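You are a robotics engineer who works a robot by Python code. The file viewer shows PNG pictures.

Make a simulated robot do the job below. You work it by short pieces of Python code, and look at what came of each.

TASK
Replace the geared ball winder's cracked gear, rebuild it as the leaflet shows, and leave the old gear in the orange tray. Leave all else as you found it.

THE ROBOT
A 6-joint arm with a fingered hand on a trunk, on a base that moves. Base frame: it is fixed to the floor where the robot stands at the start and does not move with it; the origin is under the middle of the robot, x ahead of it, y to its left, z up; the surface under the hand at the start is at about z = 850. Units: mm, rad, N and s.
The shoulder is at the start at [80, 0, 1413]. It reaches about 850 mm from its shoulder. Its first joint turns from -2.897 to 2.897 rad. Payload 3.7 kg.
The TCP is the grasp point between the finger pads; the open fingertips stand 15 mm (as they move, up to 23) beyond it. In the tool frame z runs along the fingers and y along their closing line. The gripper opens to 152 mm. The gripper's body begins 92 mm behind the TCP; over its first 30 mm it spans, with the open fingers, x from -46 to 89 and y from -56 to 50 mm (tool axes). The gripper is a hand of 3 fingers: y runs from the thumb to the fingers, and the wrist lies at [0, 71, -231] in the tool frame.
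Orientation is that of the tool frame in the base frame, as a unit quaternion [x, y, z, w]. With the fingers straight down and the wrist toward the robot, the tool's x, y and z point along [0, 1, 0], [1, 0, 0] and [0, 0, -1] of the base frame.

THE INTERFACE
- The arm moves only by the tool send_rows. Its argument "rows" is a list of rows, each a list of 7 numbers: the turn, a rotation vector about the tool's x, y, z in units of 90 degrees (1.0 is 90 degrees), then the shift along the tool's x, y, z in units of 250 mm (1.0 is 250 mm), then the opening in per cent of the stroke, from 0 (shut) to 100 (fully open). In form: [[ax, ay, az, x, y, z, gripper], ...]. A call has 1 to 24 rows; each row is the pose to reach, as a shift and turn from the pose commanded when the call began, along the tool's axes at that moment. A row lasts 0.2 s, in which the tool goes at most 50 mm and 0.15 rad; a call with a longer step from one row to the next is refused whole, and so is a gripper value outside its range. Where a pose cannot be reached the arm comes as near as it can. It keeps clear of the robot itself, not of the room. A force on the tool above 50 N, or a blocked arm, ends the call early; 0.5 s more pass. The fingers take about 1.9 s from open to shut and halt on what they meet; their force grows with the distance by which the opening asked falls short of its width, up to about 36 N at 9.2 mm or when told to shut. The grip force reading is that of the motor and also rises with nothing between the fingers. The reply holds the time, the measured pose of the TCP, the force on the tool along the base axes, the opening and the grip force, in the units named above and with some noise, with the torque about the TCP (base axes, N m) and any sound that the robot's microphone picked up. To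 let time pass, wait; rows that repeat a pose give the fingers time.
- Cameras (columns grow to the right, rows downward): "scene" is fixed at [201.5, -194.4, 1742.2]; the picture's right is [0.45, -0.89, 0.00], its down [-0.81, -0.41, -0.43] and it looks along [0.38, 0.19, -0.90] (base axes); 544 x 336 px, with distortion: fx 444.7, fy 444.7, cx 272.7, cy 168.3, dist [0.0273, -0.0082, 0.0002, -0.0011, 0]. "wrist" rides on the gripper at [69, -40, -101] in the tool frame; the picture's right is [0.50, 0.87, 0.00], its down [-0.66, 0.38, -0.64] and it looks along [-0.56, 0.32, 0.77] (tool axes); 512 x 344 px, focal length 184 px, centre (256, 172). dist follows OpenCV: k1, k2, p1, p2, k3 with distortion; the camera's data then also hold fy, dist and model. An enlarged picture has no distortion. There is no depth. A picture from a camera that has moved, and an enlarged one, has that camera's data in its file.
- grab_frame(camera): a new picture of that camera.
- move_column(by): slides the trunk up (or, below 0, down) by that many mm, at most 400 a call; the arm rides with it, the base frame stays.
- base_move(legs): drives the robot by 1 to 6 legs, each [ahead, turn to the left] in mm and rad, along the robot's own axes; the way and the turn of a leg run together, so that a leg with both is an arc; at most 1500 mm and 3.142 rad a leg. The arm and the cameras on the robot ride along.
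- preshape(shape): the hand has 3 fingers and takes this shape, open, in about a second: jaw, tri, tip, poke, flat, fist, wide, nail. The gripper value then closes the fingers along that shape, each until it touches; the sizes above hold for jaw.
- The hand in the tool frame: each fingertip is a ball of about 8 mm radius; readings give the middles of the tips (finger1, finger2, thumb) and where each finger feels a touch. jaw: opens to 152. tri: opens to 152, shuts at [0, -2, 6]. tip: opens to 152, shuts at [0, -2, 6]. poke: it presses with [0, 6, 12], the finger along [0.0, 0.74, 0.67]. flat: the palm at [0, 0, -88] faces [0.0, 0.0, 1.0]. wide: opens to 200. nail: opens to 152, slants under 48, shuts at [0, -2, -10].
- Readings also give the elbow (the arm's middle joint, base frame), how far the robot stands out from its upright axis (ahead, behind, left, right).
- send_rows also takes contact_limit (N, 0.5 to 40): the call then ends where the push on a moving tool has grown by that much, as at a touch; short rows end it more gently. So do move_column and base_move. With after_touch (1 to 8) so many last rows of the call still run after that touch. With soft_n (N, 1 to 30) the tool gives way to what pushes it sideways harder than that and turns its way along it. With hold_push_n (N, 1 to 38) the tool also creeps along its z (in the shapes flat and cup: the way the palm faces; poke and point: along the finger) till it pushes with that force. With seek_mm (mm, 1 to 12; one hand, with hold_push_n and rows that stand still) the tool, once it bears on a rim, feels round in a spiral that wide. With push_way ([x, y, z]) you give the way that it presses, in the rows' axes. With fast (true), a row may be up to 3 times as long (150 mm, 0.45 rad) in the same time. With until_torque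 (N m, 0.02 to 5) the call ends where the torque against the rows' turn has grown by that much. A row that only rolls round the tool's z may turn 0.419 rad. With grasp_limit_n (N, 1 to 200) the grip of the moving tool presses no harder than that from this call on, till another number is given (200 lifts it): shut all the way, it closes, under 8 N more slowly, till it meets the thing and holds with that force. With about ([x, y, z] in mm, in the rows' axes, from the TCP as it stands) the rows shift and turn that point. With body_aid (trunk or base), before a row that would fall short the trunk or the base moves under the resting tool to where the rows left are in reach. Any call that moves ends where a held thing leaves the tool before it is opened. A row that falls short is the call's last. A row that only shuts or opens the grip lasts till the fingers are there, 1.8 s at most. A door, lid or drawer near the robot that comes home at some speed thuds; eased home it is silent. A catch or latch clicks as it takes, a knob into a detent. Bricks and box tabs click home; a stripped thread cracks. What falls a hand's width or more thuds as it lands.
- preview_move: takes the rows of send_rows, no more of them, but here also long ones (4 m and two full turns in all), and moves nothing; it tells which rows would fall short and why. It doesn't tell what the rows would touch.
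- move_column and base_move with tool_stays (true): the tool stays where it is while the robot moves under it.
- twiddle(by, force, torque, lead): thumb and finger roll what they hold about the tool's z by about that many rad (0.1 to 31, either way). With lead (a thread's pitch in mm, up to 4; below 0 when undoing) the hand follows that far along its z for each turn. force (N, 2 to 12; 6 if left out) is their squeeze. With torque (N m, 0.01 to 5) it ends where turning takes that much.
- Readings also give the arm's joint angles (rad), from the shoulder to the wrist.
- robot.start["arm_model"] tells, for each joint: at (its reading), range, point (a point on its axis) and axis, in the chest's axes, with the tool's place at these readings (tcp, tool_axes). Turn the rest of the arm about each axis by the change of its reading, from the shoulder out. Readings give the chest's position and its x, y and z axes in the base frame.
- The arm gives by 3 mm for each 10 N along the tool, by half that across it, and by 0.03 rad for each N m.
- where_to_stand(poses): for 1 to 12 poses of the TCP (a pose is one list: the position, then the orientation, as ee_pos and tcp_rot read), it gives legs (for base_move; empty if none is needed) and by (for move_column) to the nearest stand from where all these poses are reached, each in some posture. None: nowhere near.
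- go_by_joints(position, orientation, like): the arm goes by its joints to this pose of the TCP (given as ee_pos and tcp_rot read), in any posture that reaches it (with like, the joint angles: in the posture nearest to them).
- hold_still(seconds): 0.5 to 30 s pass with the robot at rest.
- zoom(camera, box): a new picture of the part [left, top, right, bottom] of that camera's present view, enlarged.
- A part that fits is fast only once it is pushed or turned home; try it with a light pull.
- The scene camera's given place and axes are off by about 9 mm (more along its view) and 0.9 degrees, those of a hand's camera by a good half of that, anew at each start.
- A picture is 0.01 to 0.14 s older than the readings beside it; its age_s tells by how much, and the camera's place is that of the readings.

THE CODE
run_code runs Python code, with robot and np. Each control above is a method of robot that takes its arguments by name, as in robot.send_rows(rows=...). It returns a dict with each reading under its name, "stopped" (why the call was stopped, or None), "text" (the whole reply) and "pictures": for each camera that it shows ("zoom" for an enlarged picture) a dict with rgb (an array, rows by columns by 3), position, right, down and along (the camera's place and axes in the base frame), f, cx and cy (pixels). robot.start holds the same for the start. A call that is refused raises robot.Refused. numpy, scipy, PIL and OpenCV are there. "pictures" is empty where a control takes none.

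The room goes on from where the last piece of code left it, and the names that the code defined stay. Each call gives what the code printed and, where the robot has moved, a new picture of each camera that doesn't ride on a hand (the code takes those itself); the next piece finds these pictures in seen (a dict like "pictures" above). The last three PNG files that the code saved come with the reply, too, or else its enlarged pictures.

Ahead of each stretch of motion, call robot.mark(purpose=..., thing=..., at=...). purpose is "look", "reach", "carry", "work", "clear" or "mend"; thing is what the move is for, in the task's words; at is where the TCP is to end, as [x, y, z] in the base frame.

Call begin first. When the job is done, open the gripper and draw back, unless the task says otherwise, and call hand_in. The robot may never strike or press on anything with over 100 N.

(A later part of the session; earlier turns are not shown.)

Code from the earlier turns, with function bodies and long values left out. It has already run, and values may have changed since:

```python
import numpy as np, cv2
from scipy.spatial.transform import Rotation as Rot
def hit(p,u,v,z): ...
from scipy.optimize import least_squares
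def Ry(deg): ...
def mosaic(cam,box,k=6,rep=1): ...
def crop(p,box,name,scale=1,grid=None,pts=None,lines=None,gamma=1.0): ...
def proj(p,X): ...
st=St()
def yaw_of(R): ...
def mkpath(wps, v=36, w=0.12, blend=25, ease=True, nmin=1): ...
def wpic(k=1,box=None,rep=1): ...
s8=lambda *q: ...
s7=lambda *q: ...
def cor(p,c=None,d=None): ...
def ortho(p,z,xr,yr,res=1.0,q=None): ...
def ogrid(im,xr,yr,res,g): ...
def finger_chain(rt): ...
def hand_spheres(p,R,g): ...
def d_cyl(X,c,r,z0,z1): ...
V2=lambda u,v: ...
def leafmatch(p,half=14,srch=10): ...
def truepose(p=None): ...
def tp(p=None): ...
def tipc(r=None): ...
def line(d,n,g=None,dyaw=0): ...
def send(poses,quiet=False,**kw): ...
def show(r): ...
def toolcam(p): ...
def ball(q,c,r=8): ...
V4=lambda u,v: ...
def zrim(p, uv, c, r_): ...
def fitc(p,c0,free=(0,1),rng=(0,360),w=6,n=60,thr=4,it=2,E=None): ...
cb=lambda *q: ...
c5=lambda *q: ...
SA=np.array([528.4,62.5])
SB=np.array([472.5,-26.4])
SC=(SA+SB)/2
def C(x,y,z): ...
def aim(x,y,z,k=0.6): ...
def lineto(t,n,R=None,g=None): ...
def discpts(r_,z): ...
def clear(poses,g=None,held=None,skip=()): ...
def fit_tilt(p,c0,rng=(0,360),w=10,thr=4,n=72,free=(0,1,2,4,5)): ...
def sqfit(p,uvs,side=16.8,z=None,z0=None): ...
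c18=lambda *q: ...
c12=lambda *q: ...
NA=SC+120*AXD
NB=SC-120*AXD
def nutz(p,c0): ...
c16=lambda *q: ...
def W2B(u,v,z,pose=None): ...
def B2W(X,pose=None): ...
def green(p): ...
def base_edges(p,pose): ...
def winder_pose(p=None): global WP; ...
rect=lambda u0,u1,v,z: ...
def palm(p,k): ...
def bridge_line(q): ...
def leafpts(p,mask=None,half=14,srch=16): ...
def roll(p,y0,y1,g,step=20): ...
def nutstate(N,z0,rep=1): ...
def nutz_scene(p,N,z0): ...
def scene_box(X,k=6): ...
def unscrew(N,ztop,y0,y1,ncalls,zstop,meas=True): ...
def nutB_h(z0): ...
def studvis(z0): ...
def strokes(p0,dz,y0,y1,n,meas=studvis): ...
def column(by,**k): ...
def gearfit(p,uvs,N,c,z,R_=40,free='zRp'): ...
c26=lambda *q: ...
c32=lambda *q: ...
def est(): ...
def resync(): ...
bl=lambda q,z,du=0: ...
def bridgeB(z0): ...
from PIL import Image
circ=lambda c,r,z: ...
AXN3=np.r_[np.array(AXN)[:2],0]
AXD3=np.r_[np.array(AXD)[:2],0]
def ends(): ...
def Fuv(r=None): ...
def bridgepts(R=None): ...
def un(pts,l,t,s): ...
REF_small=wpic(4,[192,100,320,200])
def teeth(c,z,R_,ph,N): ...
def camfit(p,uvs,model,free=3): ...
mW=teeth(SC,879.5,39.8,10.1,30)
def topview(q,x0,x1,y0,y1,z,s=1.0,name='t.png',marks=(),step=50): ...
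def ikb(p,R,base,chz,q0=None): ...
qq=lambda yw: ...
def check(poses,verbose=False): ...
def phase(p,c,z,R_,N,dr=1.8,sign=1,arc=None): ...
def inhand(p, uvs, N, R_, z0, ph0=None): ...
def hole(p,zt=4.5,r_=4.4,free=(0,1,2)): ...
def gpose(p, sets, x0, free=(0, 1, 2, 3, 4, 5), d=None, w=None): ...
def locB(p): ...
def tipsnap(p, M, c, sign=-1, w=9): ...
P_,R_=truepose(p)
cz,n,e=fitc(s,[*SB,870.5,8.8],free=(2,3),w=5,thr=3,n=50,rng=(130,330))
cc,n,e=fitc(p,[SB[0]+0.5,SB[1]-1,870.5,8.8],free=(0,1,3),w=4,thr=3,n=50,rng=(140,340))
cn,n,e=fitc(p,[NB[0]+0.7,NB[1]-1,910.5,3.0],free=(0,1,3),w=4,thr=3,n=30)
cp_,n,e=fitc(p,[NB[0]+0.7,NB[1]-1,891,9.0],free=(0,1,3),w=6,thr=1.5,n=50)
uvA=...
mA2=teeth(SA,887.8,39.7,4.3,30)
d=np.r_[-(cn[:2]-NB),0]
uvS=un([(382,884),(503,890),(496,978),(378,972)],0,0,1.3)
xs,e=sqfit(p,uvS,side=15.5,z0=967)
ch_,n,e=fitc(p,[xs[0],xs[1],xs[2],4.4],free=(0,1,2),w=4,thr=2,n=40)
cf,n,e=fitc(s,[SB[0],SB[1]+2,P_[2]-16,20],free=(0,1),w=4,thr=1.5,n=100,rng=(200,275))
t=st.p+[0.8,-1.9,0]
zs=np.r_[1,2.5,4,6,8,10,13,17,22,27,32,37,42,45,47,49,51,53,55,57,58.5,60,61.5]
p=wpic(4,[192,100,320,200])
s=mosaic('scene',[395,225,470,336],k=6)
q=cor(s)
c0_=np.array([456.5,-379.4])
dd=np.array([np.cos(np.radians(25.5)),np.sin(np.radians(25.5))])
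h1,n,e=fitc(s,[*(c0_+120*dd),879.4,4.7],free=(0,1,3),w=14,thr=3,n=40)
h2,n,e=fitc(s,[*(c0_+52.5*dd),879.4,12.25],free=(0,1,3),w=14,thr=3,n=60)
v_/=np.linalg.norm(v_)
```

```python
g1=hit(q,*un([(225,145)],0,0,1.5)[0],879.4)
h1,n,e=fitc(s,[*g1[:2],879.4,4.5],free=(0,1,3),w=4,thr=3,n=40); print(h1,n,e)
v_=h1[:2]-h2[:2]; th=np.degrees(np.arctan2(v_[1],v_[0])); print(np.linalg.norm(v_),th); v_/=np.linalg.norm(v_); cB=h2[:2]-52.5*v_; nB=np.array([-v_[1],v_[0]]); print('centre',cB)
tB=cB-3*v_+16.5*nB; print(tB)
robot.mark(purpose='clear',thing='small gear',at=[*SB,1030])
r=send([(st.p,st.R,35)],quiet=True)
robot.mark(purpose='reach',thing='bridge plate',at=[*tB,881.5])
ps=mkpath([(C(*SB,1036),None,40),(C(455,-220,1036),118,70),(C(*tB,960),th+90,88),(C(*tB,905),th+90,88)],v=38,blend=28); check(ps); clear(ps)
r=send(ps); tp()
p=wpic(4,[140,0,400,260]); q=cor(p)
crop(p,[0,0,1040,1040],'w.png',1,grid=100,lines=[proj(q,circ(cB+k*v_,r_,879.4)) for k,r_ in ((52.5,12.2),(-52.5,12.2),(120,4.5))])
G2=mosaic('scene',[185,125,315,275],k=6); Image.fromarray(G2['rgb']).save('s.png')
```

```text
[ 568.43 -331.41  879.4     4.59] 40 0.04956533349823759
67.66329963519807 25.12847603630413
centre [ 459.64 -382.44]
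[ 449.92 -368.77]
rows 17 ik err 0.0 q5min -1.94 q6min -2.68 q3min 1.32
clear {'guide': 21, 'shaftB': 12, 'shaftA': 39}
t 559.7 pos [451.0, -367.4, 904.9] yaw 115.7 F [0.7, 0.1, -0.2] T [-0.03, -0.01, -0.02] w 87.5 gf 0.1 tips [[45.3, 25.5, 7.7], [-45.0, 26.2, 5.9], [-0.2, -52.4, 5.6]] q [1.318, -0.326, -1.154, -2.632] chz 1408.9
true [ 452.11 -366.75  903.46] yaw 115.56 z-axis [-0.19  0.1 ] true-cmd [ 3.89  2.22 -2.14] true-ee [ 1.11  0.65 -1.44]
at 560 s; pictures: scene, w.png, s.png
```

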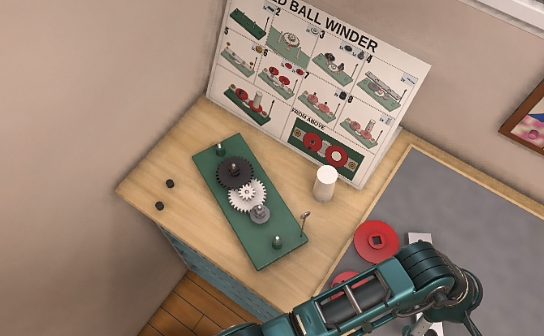

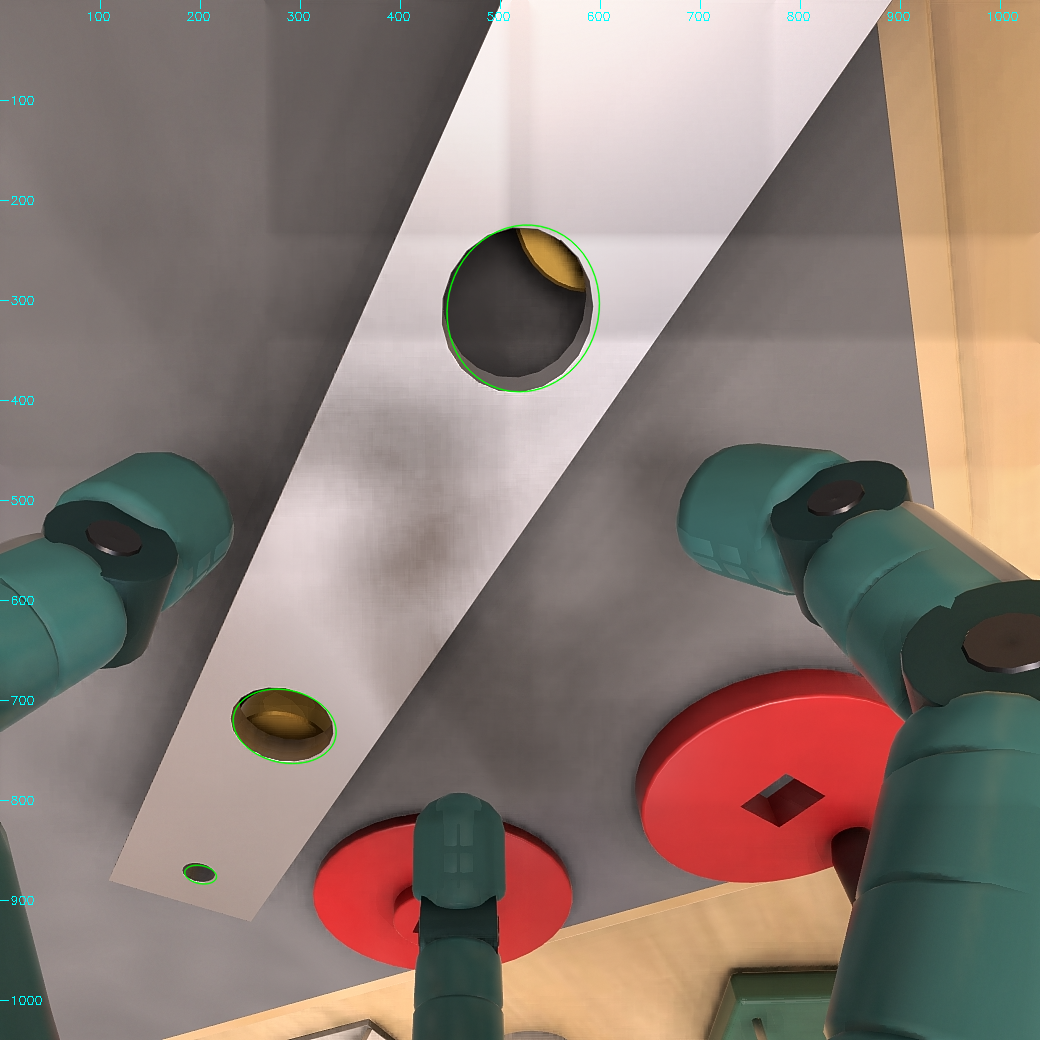

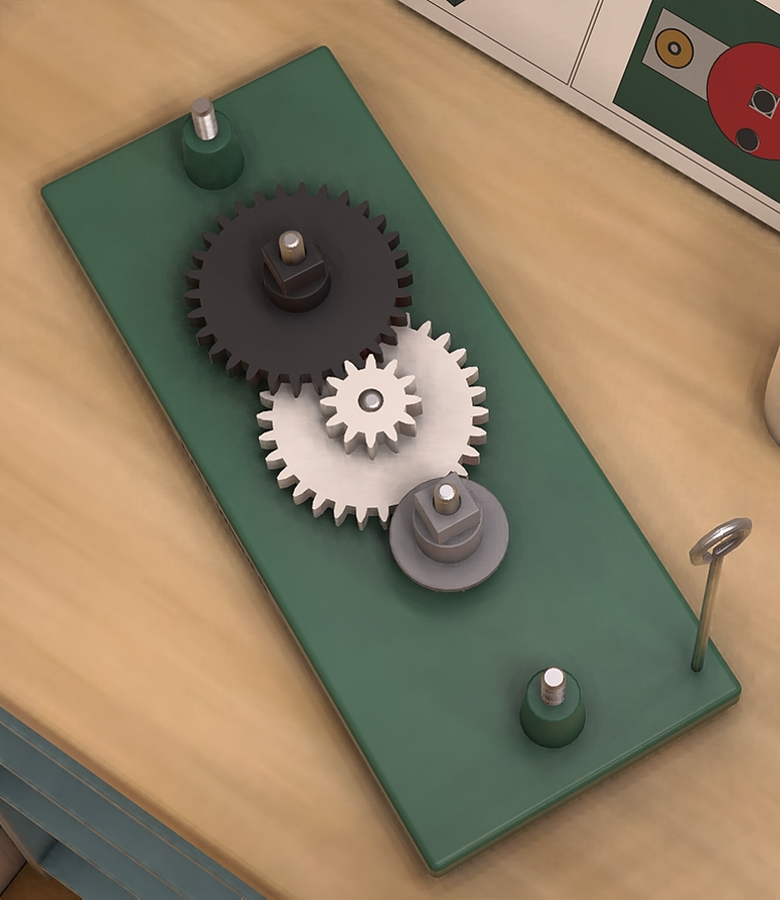

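```python
def bR(x): return Rot.from_euler('ZYX',[x[3],x[4],x[5]],degrees=True).as_matrix()
def bmodel(parts):
    P=[];T=[]
    for pt in parts:
        if pt[0]=='c':
            A=np.radians(np.linspace(*(pt[3] if len(pt)>3 else (0,350)),36)); P.append(np.c_[pt[1]+pt[2]*np.cos(A),pt[2]*np.sin(A),0*A]); T.append(np.c_[-np.sin(A),np.cos(A),0*A])
        elif pt[0]=='l':
            u=np.linspace(pt[2],pt[3],16); P.append(np.c_[u,0*u+pt[1],0*u]); T.append(np.tile([1.,0,0],(16,1)))
    return np.concatenate(P),np.concatenate(T)
def edge1(im,uv,nrm,w,thr):
    ts=np.arange(-w,w+.01,0.25); G=(uv[:,None]+ts[None,:,None]*nrm[:,None]).astype(np.float32)
    V=cv2.remap(im,G[...,0],G[...,1],cv2.INTER_LINEAR); D=np.linalg.norm(V[:,4:]-V[:,:-4],axis=2); tt=ts[2:-2]
    j=(D*np.exp(-(tt/(1.5*w))**2)).argmax(1); ok=(D[np.arange(len(j)),j]>thr)&(j>0)&(j<len(tt)-1)&(uv[:,0]>w)&(uv[:,1]>w)&(uv[:,0]<im.shape[1]-w)&(uv[:,1]<im.shape[0]-w)
    return uv+tt[j][:,None]*nrm,ok
def mfit(views,x0,free=(0,1,2,3,4,5),ws=(10,4,2.5),thr=4,Rf=bR):
    # views: (picture, model points, tangents, camera shift)
    x=np.array(x0,float); free=list(free); V=[(cv2.GaussianBlur(p['rgb'].astype(np.float32),(0,0),0.9),cor(p,d=None if d is None else np.r_[d,0,0,0]),P,T) for p,P,T,d in views]
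    for w in ws:
        O=[]
        for im,q,P,T in V:
            R=Rf(x); uv=proj(q,P@R.T+x[:3]); t=proj(q,(P+0.1*T)@R.T+x[:3])-uv; t/=np.linalg.norm(t,axis=1)[:,None]; n=np.c_[-t[:,1],t[:,0]]
            e,ok=edge1(im,uv,n,w,thr); O.append((q,P[ok],e[ok],n[ok]))
        def f(v):
            y=x.copy(); y[free]=v; R=Rf(y); return np.concatenate([((proj(q,P@R.T+y[:3])-e)*n).sum(1) for q,P,e,n in O if len(P)])
        s_=least_squares(f,x[free],loss='cauchy',f_scale=0.7); x[free]=s_.x
    return x,len(s_.fun),round(float(np.median(np.abs(s_.fun))),2)
PW,TW=bmodel([('c',52.5,12.2),('c',-52.5,12.2),('c',120,4.55),('l',22,-95,-30),('l',-22,-85,-30),('l',-22,40,130),('l',22,70,130)])
x,n,e=mfit([(p,PW,TW,None)],[*cB,879.4,th,0,0],free=(0,1,2,3)); P_,R_=truepose(p); print(x,n,e,'TCP in bridge',bR(x).T@(P_-x[:3]))
print(mfit([(p,PW,TW,None)],x))
```

```text
[ 460.66 -382.51  878.14   25.09    0.      0.  ] 171 0.26 TCP in bridge [-1.06 17.89 25.32]
(array([ 460.66, -382.46,  877.95,   25.06,   -0.15,   -0.5 ]), 171, 0.25)
at 560 s; pictures: none, as the robot has not moved
```

```python
st.R=R_.copy()
t=st.p+bR(x)@(np.array([-3.5,16.0,2.2])-bR(x).T@(P_-x[:3]))
ps=lineto(t+[0,0,8],2,Ry(115.1),86)+[(t+[0,0,2],Ry(115.1),85),(t,Ry(115.1),84),(t,Ry(115.1),84)]
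r=send(ps); tp()
p=wpic(4,[140,0,400,260]); P_,R_=truepose(p)
PW,TW=bmodel([('c',52.5,12.2),('c',-52.5,12.2),('c',120,4.55),('l',22,-80,-40),('l',-22,-70,-30),('l',-22,40,130),('l',22,70,130)])
x,n,e=mfit([(p,PW,TW,None)],[*cB,879.4,th,0,0],free=(0,1,2,3),ws=(14,6,3)); print(x,n,e,'TCP in bridge',bR(x).T@(P_-x[:3]))
crop(p,[0,0,1040,1040],'w.png',1,pts=proj(cor(p),PW@bR(x).T+x[:3]))
```

```text
t 560.8 pos [449.1, -372.5, 882.6] yaw 115.1 F [0.6, 0.6, 1.0] T [0.0, 0.03, -0.01] w 83.4 gf 0.0 tips [[43.1, 24.7, 6.7], [-42.6, 24.9, 6.1], [0.2, -50.5, 5.8]] q [1.223, -0.342, -1.07, -2.597] chz 1408.9
true [ 449.63 -371.07  881.  ] yaw 115.12 z-axis [-0.12  0.17] true-cmd [ 2.82  0.66 -1.48] true-ee [ 0.53  1.43 -1.6 ]
[ 459.03 -382.49  878.62   25.18    0.      0.  ] 172 0.47 TCP in bridge [-3.64 14.34  2.38]
at 561 s; pictures: scene, w.png
```

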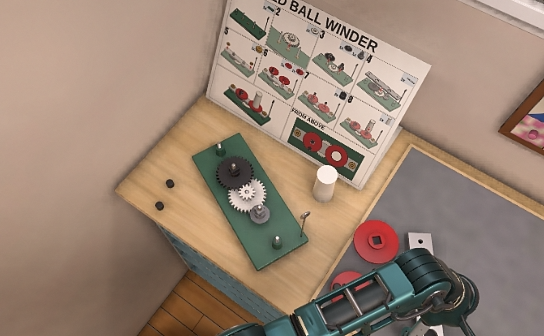

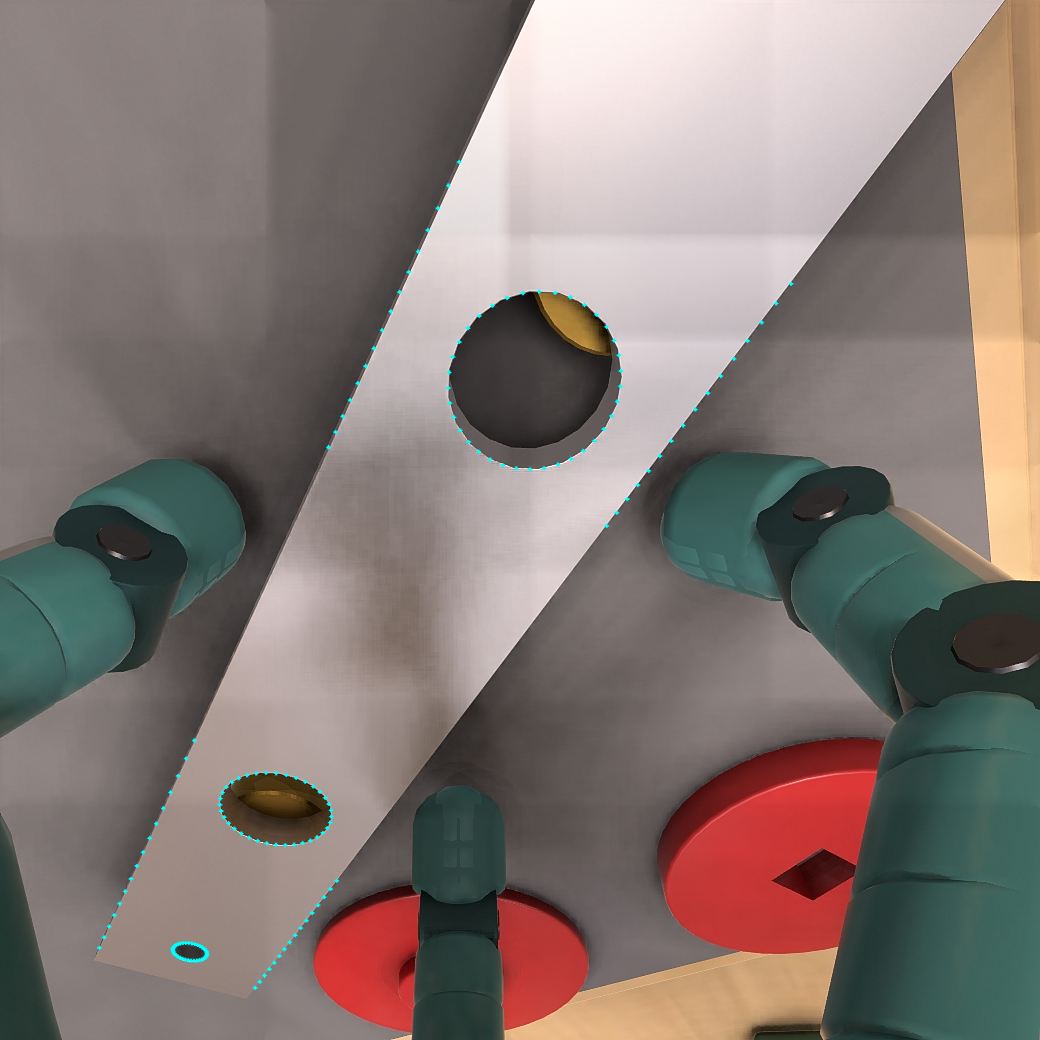

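```python
p1=st.p+np.r_[nB*1.0,-0.5]
r=send([(p1,st.R,84)]+[(p1,st.R,0)]*10,grasp_limit_n=14); tp(); Fuv()
p=wpic(4,[140,0,400,260]); P_,R_=truepose(p)
PW,TW=bmodel([('c',52.5,12.2),('c',-52.5,12.2),('c',120,4.55),('l',22,-80,-45),('l',-22,40,130),('l',22,70,130)])
x,n,e=mfit([(p,PW,TW,None)],x,ws=(16,8,4,2.5)); print(x,n,e,'TCP in bridge',bR(x).T@(P_-x[:3]))
crop(p,[0,0,1040,1040],'w.png',1,pts=proj(cor(p),PW@bR(x).T+x[:3]))
```

```text
t 564.7 pos [448.4, -370.9, 880.8] yaw 115.1 F [0.2, 0.2, 0.7] T [0.03, -0.03, 0.01] w 52.9 gf 14.8 tips [[14.7, 8.7, 3.5], [-14.8, 8.2, 2.3], [1.0, -45.8, 6.7]] q [1.229, -0.342, -1.072, -2.597] chz 1408.9
   | mean force: [-0.04, -0.09, -0.02]
   | touch: [[14.6, 3.0, 2.8], [-15.0, 2.2, 3.4], [-0.4, -40.3, 5.8]]
true [ 449.5  -369.76  879.46] yaw 115.05 z-axis [-0.19  0.1 ] true-cmd [ 3.11  1.06 -2.52] true-ee [ 1.1   1.14 -1.34]
Fuvz [-0.1  -0.01 -0.02] Tuvz [-0.01 -0.04  0.01]
[ 461.57 -385.76  878.65   25.04    0.12    3.43] 156 0.24 TCP in bridge [-4.17 19.62 -0.38]
at 565 s; pictures: scene, w.png
```

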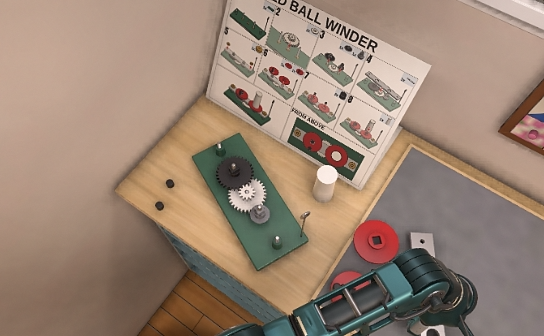

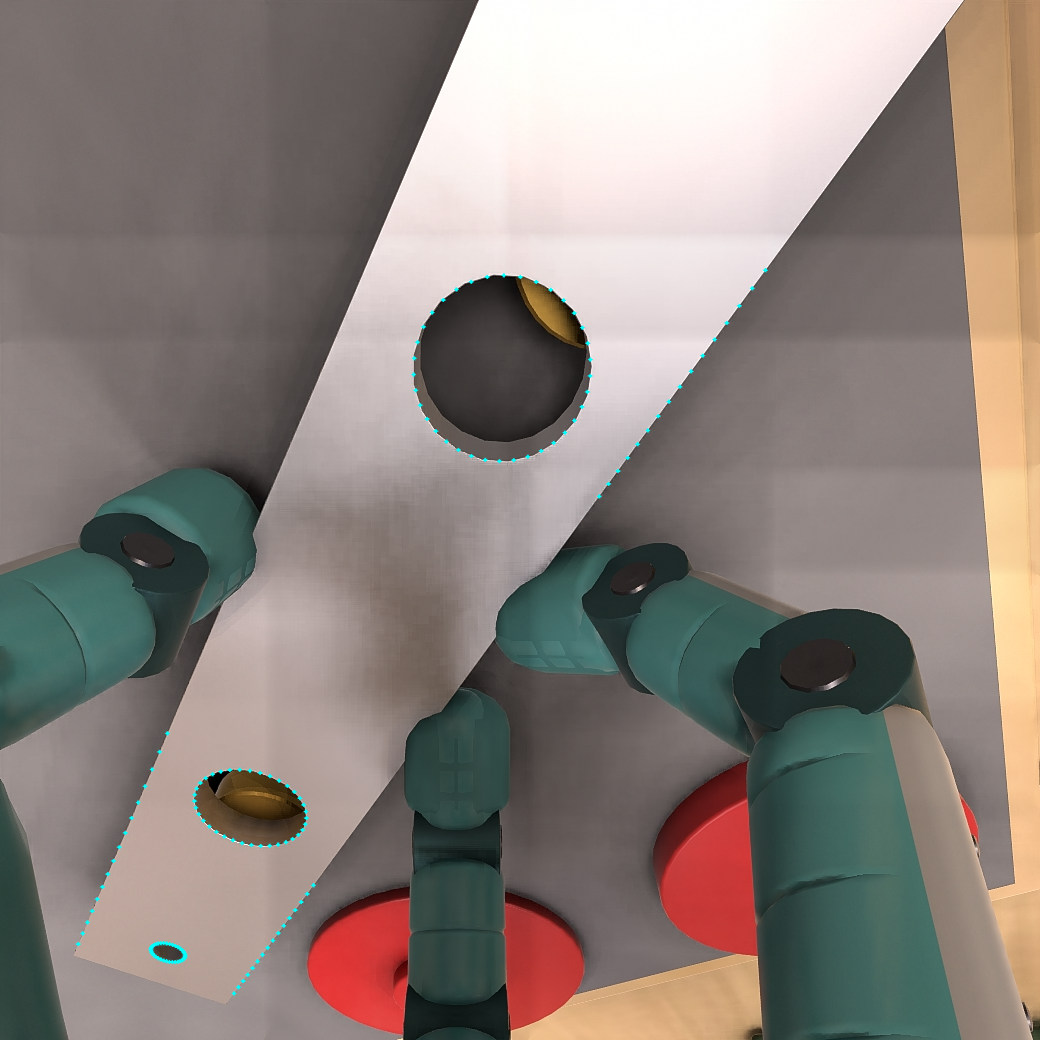

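```python
robot.mark(purpose='carry',thing='bridge plate',at=[482,25,899])
p0=st.p.copy()
r=send([(p0+[0,0,z],st.R,0) for z in (3,8,15,24,30)]); tp(); Fuv()
def bridge_inhand(guess=None):
    p=wpic(4,[140,0,400,260]); P_,R_=truepose(p)
    Rg=R_@HB[0]; e_=Rot.from_matrix(Rg).as_euler('ZYX',degrees=True)
    x,n,e=mfit([(p,PW,TW,None)],[*(P_+R_@HB[1]),*e_],ws=(12,6,3,2.5))
    HB[0]=R_.T@bR(x); HB[1]=R_.T@(x[:3]-P_); print('bridge',x,n,e,'in tool',HB[1],'TCP in bridge',bR(x).T@(P_-x[:3])); return p,x
HB=[R_.T@bR(x),R_.T@(x[:3]-P_)]
p,x=bridge_inhand()
crop(p,[0,0,1040,1040],'w.png',1,pts=proj(cor(p),PW@bR(x).T+x[:3]))
```

```text
t 566.0 pos [449.5, -370.4, 911.7] yaw 115.1 F [0.1, 0.6, -2.1] T [0.04, 0.01, 0.03] w 52.9 gf 13.7 tips [[15.2, 8.0, 2.9], [-15.2, 8.2, 1.8], [1.0, -45.8, 6.7]] q [1.335, -0.325, -1.176, -2.637] chz 1408.9
   | touch: [[14.8, 3.2, 3.0], [-15.3, 2.9, 3.0], [0.6, -41.9, 6.1]]
true [ 448.88 -370.04  910.84] yaw 115.04 z-axis [-0.15  0.23] true-cmd [ 2.49  0.78 -1.14] true-ee [-0.62  0.36 -0.86]
Fuvz [ 0.56  0.23 -2.1 ] Tuvz [ 0.03 -0.03  0.03]
bridge [ 461.11 -386.08  909.82   25.04    0.96    3.76] 156 0.23 in tool [ -4.29 -19.72   0.93] TCP in bridge [-4.31 19.73 -0.35]
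at 566 s; pictures: scene, w.png
```

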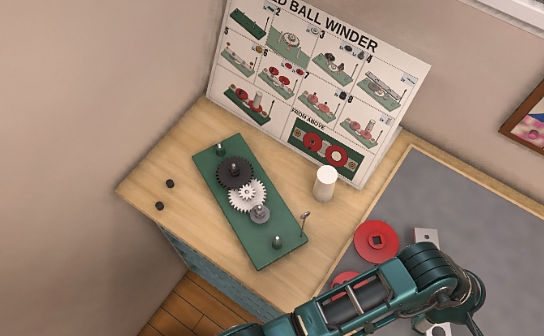

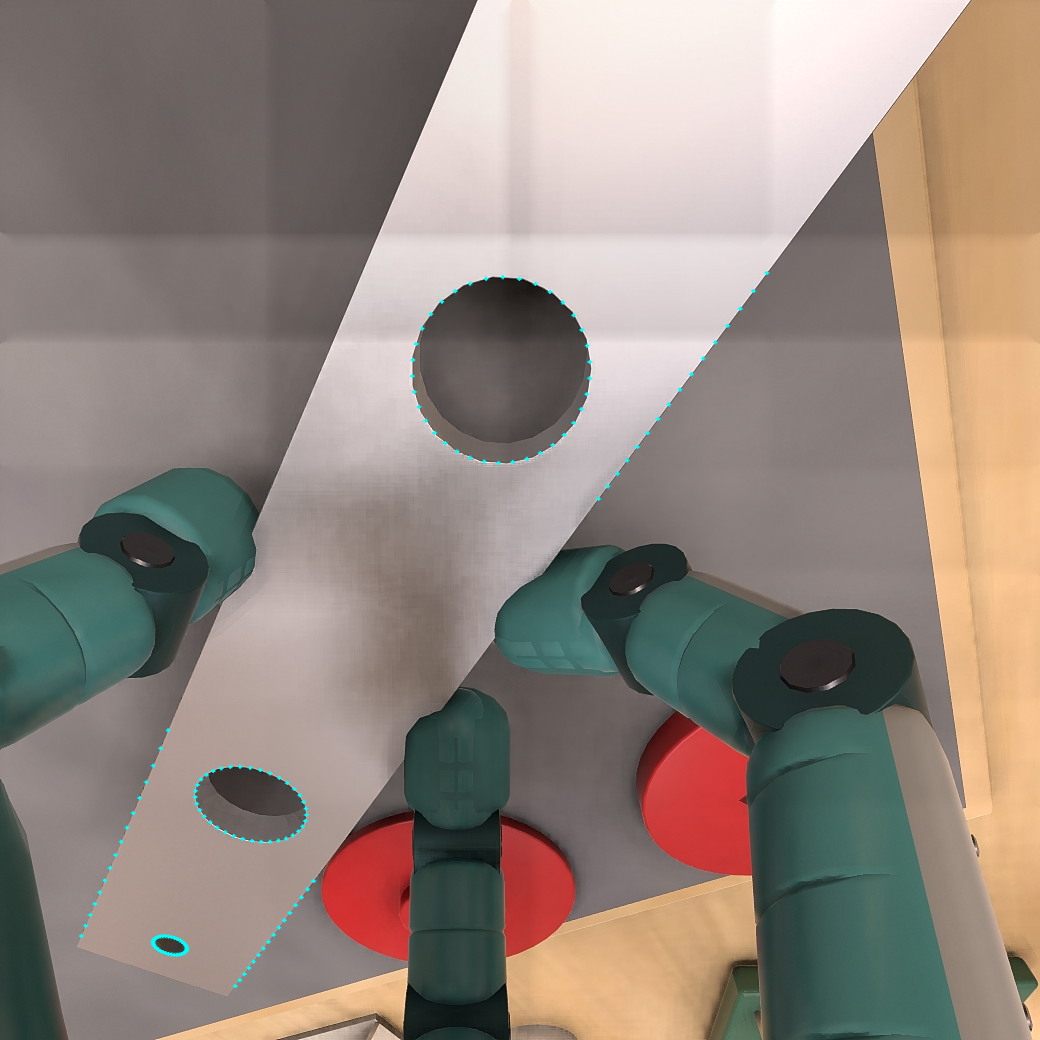

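```python
def tool_for(x):
    Rt=bR(x)@HB[0].T; return np.array(x[:3])-Rt@HB[1],Rt
st.R=truepose()[1].copy()
Pt,Rt=tool_for([*SC,940,57.85,0,0]); print(Pt,yaw_of(Rt))
ps=mkpath([(C(450,-366,965),None,0),(C(450,-232,1046),128,0),(C(Pt[0]-8,Pt[1]+4,1046),Rt,0),(C(*Pt),Rt,0)],v=30,blend=26)
uu,vv=np.meshgrid(np.linspace(-137,137,29),[-22,0,22]); held=np.c_[uu.ravel(),vv.ravel(),np.full(uu.size,-7.7)]@HB[0].T+HB[1]
check(ps); clear(ps,g=53,held=held)
r=send(ps); tp(); Fuv()
p,x=bridge_inhand(); q=cor(p)
crop(p,[0,0,1040,1040],'w.png',1,pts=np.r_[proj(q,PW@bR(x).T+x[:3]),proj(q,mW)],lines=[proj(q,circ(SB,2.4,922)),proj(q,circ(SA,2.4,922))])
s=mosaic('scene',[185,125,315,275],k=6); q=cor(s)
PS,TS=bmodel([('c',-120,4.55),('c',-52.5,12.2),('c',120,4.55),('l',22,-135,-85),('l',-22,-135,-85)])
crop(s,[0,0,780,900],'s.png',1.2,pts=proj(q,PS@bR(x).T+x[:3]))
```

```text
[481.45  24.9  939.65] 147.85400688623392
rows 21 ik err 0.0 q5min -1.82 q6min -2.79 q3min 1.38
clear {'leaflet': 33, 'guide': 22, 'spool': 44, 'shaftB': 9, 'shaftA': 9, 'studA': 21}
t 570.7 pos [482.2, 24.6, 938.8] yaw 147.7 F [0.4, -0.1, -2.9] T [-0.02, 0.0, 0.01] w 53.5 gf 14.2 tips [[13.9, 8.2, 2.5], [-13.7, 8.5, 1.5], [-0.2, -47.3, 6.8]] q [1.81, -0.543, -1.466, -2.381] chz 1408.9
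   | touch: [[14.0, 1.7, 2.5], [-13.9, 2.4, 3.2], [0.0, -42.0, 5.8]]
true [481.46  25.35 939.26] yaw 147.78 z-axis [ 3.66 -1.12] true-cmd [ 1.71  0.65 -1.  ] true-ee [-0.74  0.75  0.46]
Fuvz [ 0.13 -0.39 -2.9 ] Tuvz [-0.01  0.02  0.01]
bridge [500.86  18.44 939.67  57.8    0.54   0.55] 154 0.23 in tool [ -4.49 -20.08   0.96] TCP in bridge [-4.49 20.09 -0.65]
at 571 s; pictures: scene, w.png, s.png
```

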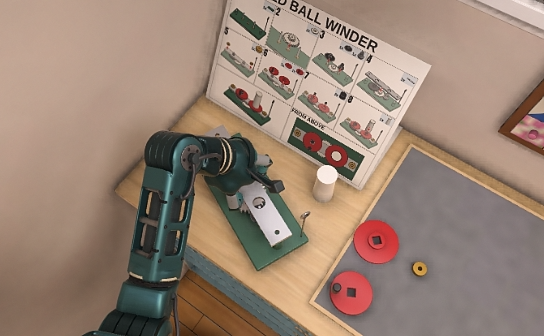

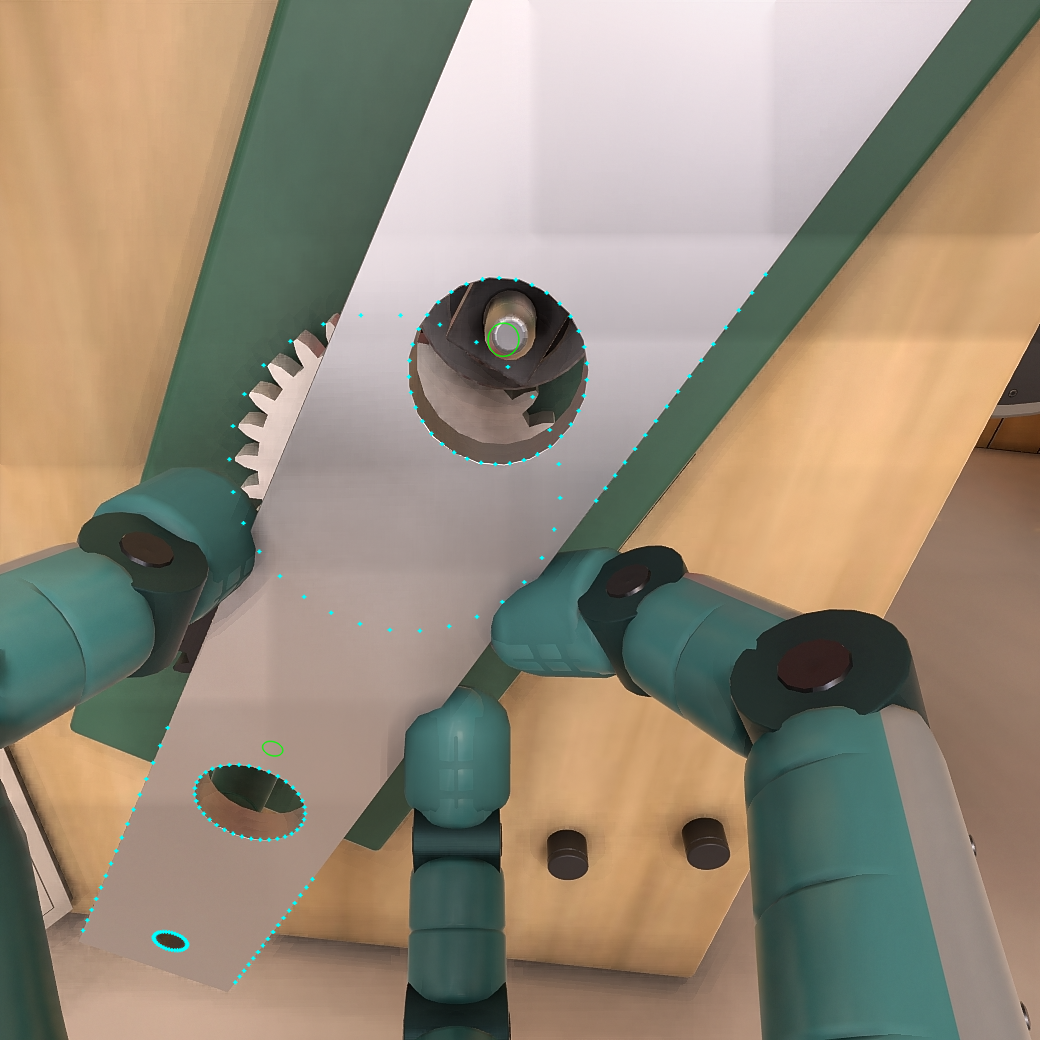

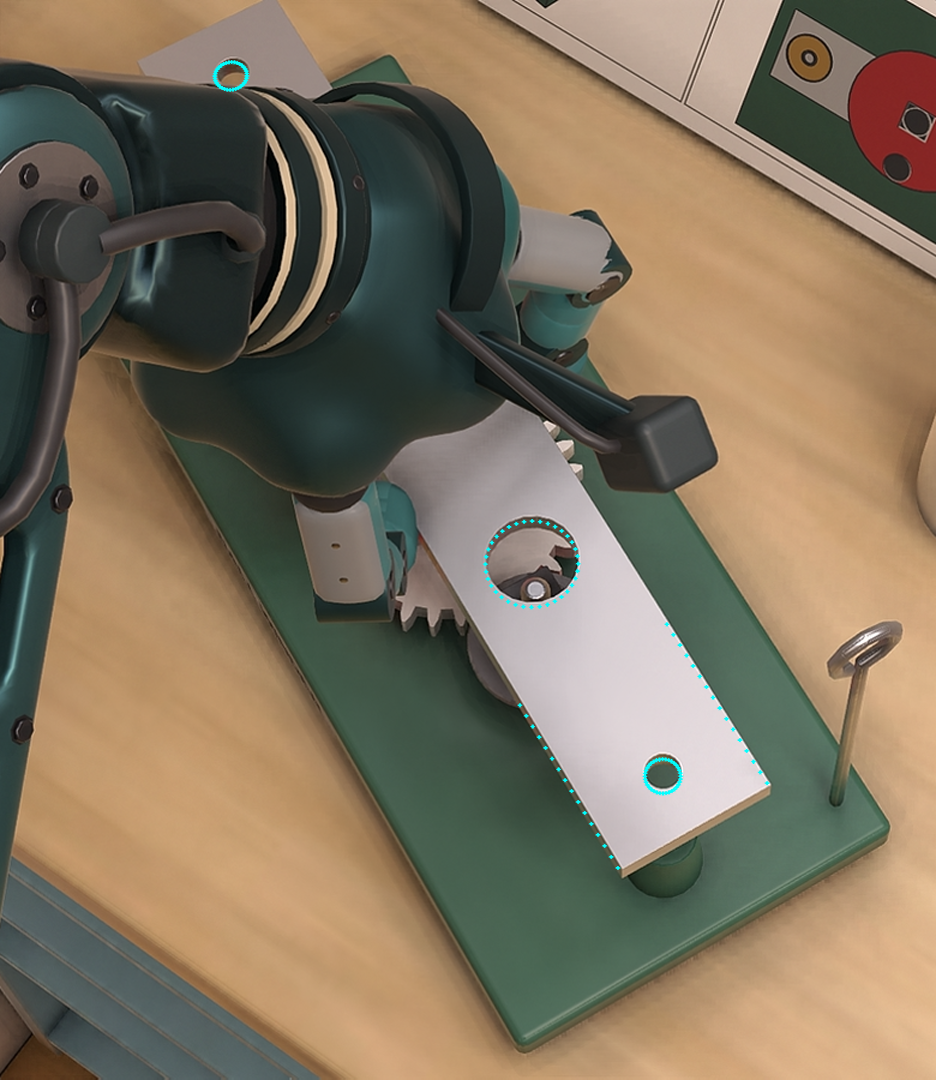

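```python
def bridge_world(p,x,s=None,parts=None):
    s=s or mosaic('scene',[185,125,315,275],k=6)
    cs,n,e=fitc(p,[*SB,922,2.15],free=(0,1),w=6,thr=3,n=30); uvB=proj(cor(p),cs[:3])[0]
    PS,TS=bmodel(parts or [('c',-120,4.55),('c',-52.5,12.2),('c',120,4.55,(-60,60)),('l',-22,-135,-85)])
    out=[]
    for dz in np.arange(-3,4.1,1):
        q=cor(p,d=np.r_[0,0,dz,0,0,0]); d=np.r_[SB-hit(q,*uvB,922)[:2],dz]
        y=x+np.r_[d,0,0,0]; ys,n,e=mfit([(s,PS,TS,None)],y,free=(0,1,3),ws=(8,4,2.5)); out.append((np.linalg.norm(ys[:2]-y[:2]),dz,y,ys,n,e,d))
    b=min(out,key=lambda o:o[0]); print('dz',b[1],'gap %.2f'%b[0],'d',b[6],'\n wrist uv',B2W(b[2][:2]),b[2][2:],'\n scene uv',B2W(b[3][:2]),b[3][2:],b[4:6])
    y=(b[2]+b[3])/2; y[3]=b[3][3]; return y,s,cs
y,s,cs=bridge_world(p,x,s)
def bridge_move(y,target):
    Rn=bR(target)@bR(y).T; Pt=y[:3]-bR(y)@HB[0].T@HB[1]
    Pn=np.array(target[:3])+Rn@(Pt-y[:3]); return st.p+(Pn-Pt),Rn@st.R
t,Rt=bridge_move(y,[*SC,921.5,57.85,0,0]); print(t-st.p)
r=send(lineto(t+[0,0,9],2,Rt,0)+[(t+[0,0,3],Rt,0),(t,Rt,0),(t,Rt,0)]); Fuv()
p,x=bridge_inhand(); y,s,cs=bridge_world(p,x)
crop(p,[300,200,700,600],'w.png',2,lines=[proj(cor(p),circ(cs,2.15,922))])
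q=cor(s); crop(s,[300,380,700,780],'s.png',2.5,lines=[proj(q,circ(NB,4.55,y[2])),proj(q,circ(SB,12.2,y[2]))])
crop(s,[100,0,350,200],'s2.png',3,lines=[proj(q,circ(NA,4.55,y[2]))])
```

```text
dz 4.0 gap 1.17 d [-0.53 -1.27  4.  ] 
 wrist uv [-0.86 -0.4 ] [943.67  57.8    0.54   0.55] 
 scene uv [ 0.3  -0.53] [943.67  57.58   0.54   0.55] (108, 0.43)
[ -0.27   0.33 -22.41]
t 571.8 pos [482.9, 24.7, 917.1] yaw 148.2 F [0.0, 0.2, 0.5] T [-0.03, -0.01, 0.02] w 53.6 gf 14.0 tips [[13.9, 8.2, 2.5], [-13.7, 8.5, 1.5], [-0.2, -47.3, 6.8]] q [1.759, -0.548, -1.382, -2.34] chz 1408.9
   | touch: [[13.2, 2.0, 3.2], [-13.9, 2.5, 2.0], [-0.4, -42.1, 6.6]]
Fuvz [0.17 0.11 0.5 ] Tuvz [-0.02  0.02  0.02]
bridge [502.32  19.11 917.96  58.33  -0.24  -0.1 ] 156 0.23 in tool [ -4.44 -20.11   0.69] TCP in bridge [-4.45 20.1  -0.89]
dz -1.0 gap 0.12 d [-0.26  0.63 -1.  ] 
 wrist uv [ 2.24 -0.49] [916.96  58.33  -0.24  -0.1 ] 
 scene uv [ 2.34 -0.56] [916.96  58.27  -0.24  -0.1 ] (124, 0.24)
at 572 s; pictures: scene, w.png, s.png, s2.png
```

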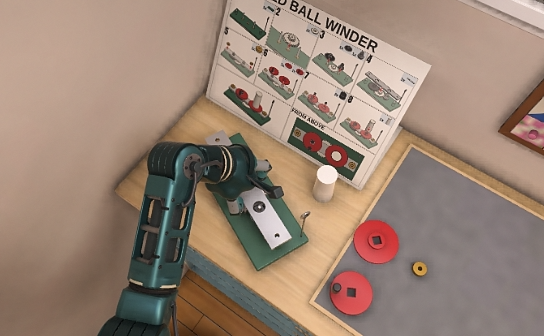

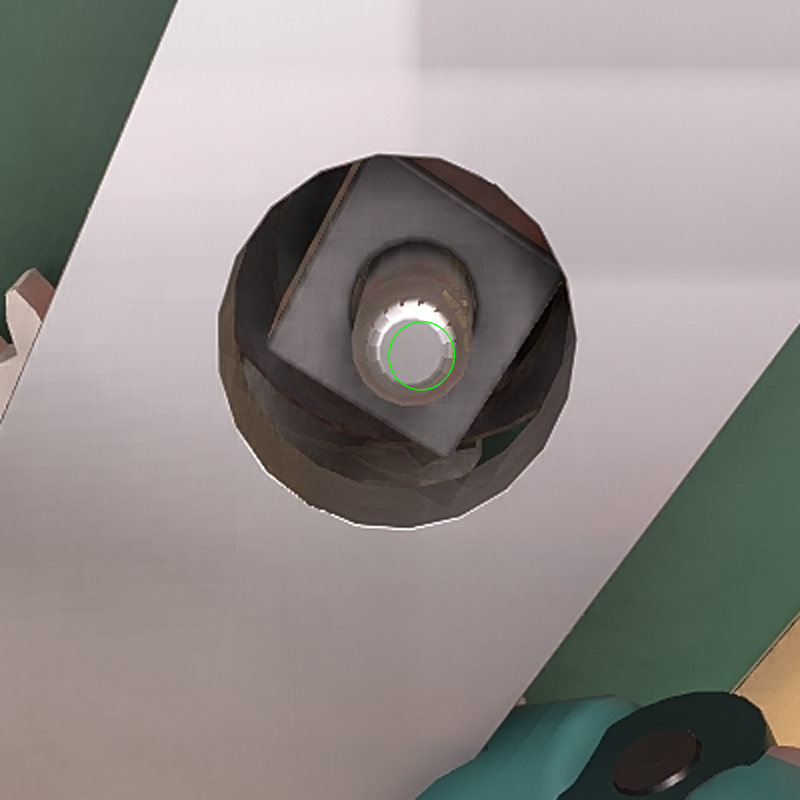

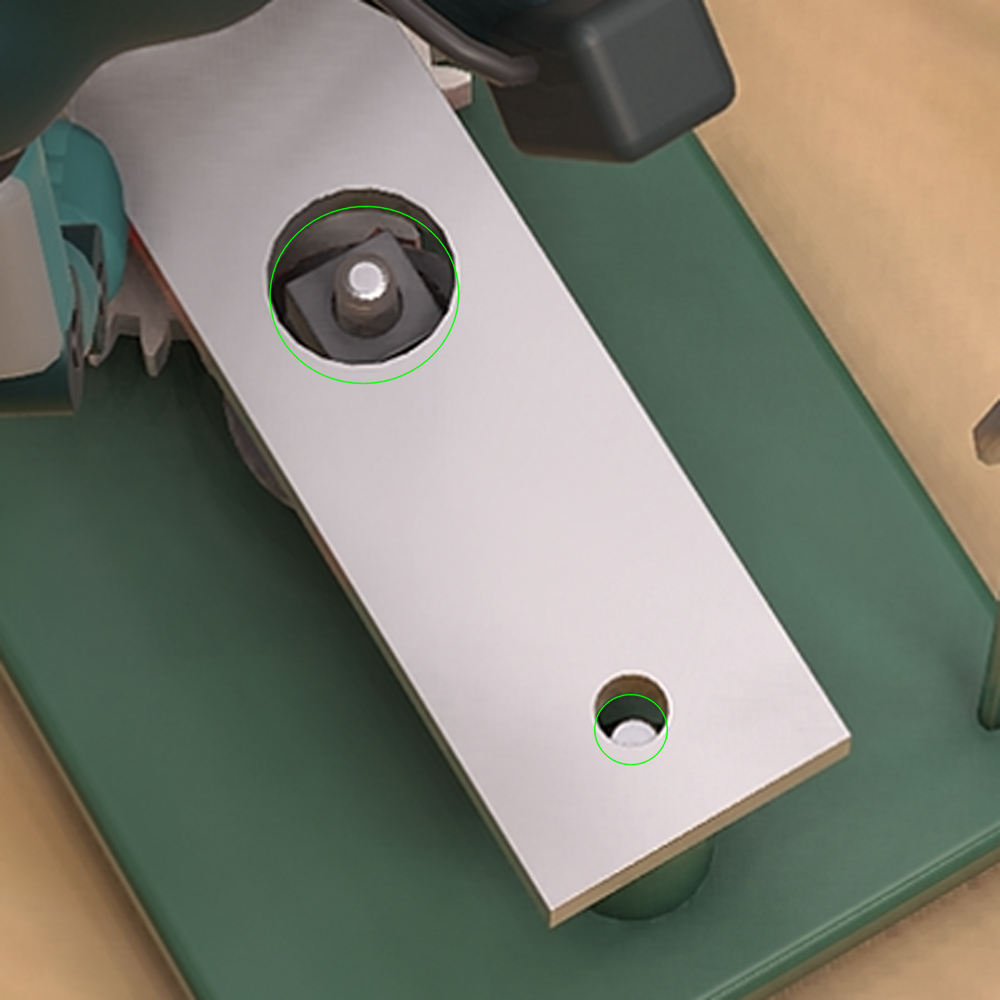

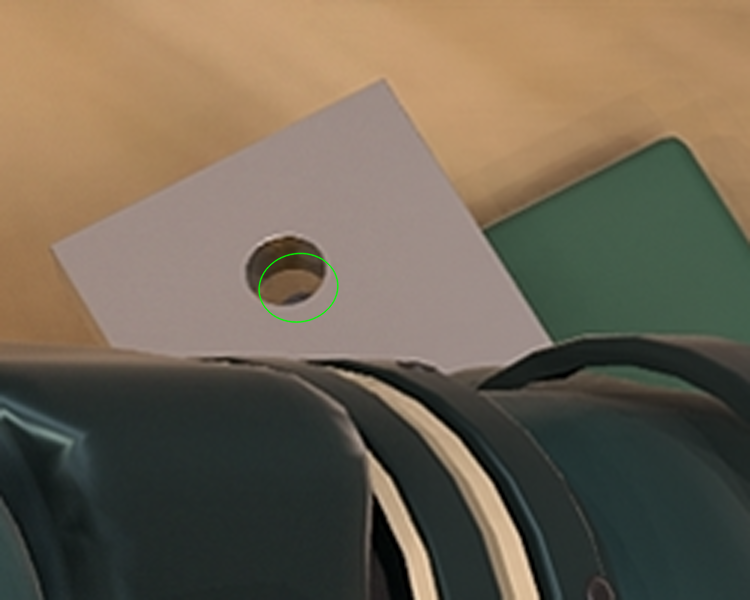

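```python
sB,n,e=fitc(G2,[*NB,910.5,2.9],free=(0,1,3),w=4,thr=3,n=30); print('studB',B2W(sB[:2]),sB[3],n,e)
sA,n,e=fitc(G2,[*NA,910.5,2.9],free=(0,1,3),w=4,thr=2,n=30); print('studA',B2W(sA[:2]),sA[3],n,e)
for nm,c in (('shB',SB),('shA',SA)):
    k_,n,e=fitc(G2,[*c,922,2.15],free=(0,1,3),w=3,thr=3,n=30); print(nm,B2W(k_[:2]),k_[3],n,e)
for z in (917.2,918.2):
    hB,n,e=fitc(s,[*W2B(-118,-1,z),4.6],free=(0,1),w=5,thr=3,n=40); hA,n,e=fitc(s,[*W2B(122,0.5,z),4.6],free=(0,1),w=5,thr=3,n=40)
    print(z,'holeB',B2W(hB[:2]),'holeA',B2W(hA[:2]))
hb,n,e=fitc(p,[*(x[:2]-52.5*AXD3[:2]),x[2],12.2],free=(0,1),w=4,n=60); print('wrist hole',B2W(hb[:2]),x[2])
uvS=un([(268,349),(447,458),(566,278),(385,155)],300,200,2); print(B2W(hit(cor(p),*un([(413,353)],300,200,2)[0],922)[:2]))
xs,e=sqfit(p,uvS[:3],side=15.5,z0=912); print('square',B2W(xs[:2]),xs[2:],e)
q=cor(G2); crop(G2,[480,640,620,760],'a.png',5,lines=[proj(q,circ(sB,sB[3],910.5))]); crop(G2,[150,80,270,190],'b.png',5,lines=[proj(q,circ(sA,sA[3],910.5))])
```

```text
studB [-120.12   -0.54] 2.9909830377339786 30 0.0482346067827394
studA [120.06   0.04] 3.000923849869768 27 0.17562855843200303
shB [-52.91  -0.37] 2.4424655387679595 30 0.30558480238719943
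shA [51.96 -0.09] 2.468453862679852 24 0.10719040396756263
917.2 holeB [-118.05   -1.28] holeA [122.5    0.22]
918.2 holeB [-118.32   -1.11] holeA [121.94   0.38]
wrist hole [-50.74  -1.51] 917.9577490963565
[-52.57  -0.98]
square [-51.7   -0.82] [909.62  57.28] 1.12264397461081
at 572 s; pictures: a.png, b.png
```

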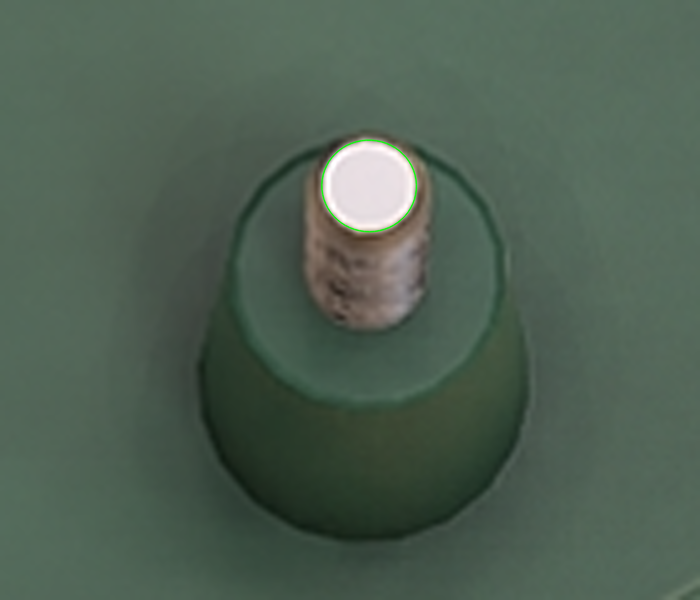

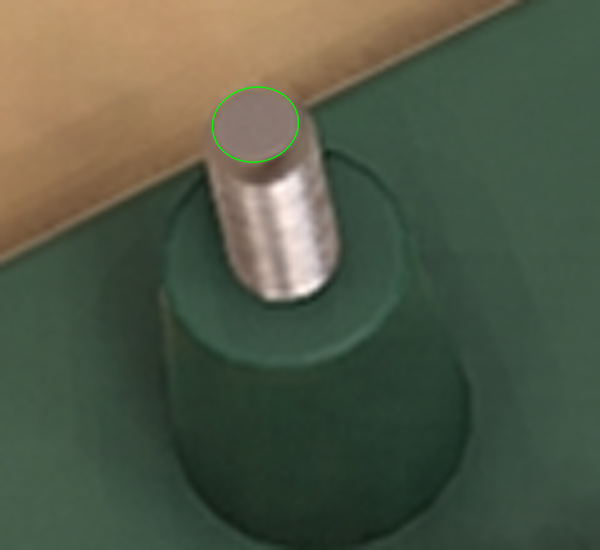

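```python
Rt=Rot.from_euler('z',-0.22,degrees=True).as_matrix()@st.R
t=st.p-1.8*AXD3+0.1*AXN3
r=send([(t+[0,0,0.5],Rt,0),(t+[0,0,0.3],Rt,0)],quiet=True); Fuv()
r=send([(t+[0,0,-z],Rt,0) for z in np.r_[1,2,3,4.5,6,8,10,12,14,16,17.5,19,20.5,22]],contact_limit=5); tp(); Fuv()
p,x=bridge_inhand(); ends()
```

```text
Fuvz [ 0.17  1.05 -1.7 ] Tuvz [0.06 0.   0.03]
t 574.9 pos [481.6, 24.7, 905.4] yaw 147.7 F [-0.9, -0.2, -1.8] T [0.06, -0.01, 0.01] w 53.3 gf 13.6 tips [[13.6, 8.1, 2.5], [-12.6, 7.8, 1.2], [-0.2, -47.3, 6.8]] q [1.723, -0.555, -1.347, -2.311] chz 1408.8
   | touch: [[12.7, 2.6, 2.1], [-12.5, 2.6, 2.5], [0.7, -42.2, 5.8]]
   | stopped in row 9: the force on the tool changed by as much as was asked; the commanded pose now lies on the row's line, as far along as the tool got
true [482.1   23.8  904.42] yaw 147.80 z-axis [ 4.4  -1.09] true-cmd [ 3.67  0.24 -1.03] true-ee [ 0.5  -0.9  -0.98]
Fuvz [-0.65  0.66 -1.8 ] Tuvz [ 0.02 -0.06  0.01]
bridge [501.59  16.54 905.62  58.13  -2.39   0.52] 150 0.23 in tool [ -4.23 -20.39   0.44] TCP in bridge [-4.17 20.37 -1.21]
at 575 s; pictures: scene, e1.png, e2.png, s.png
```

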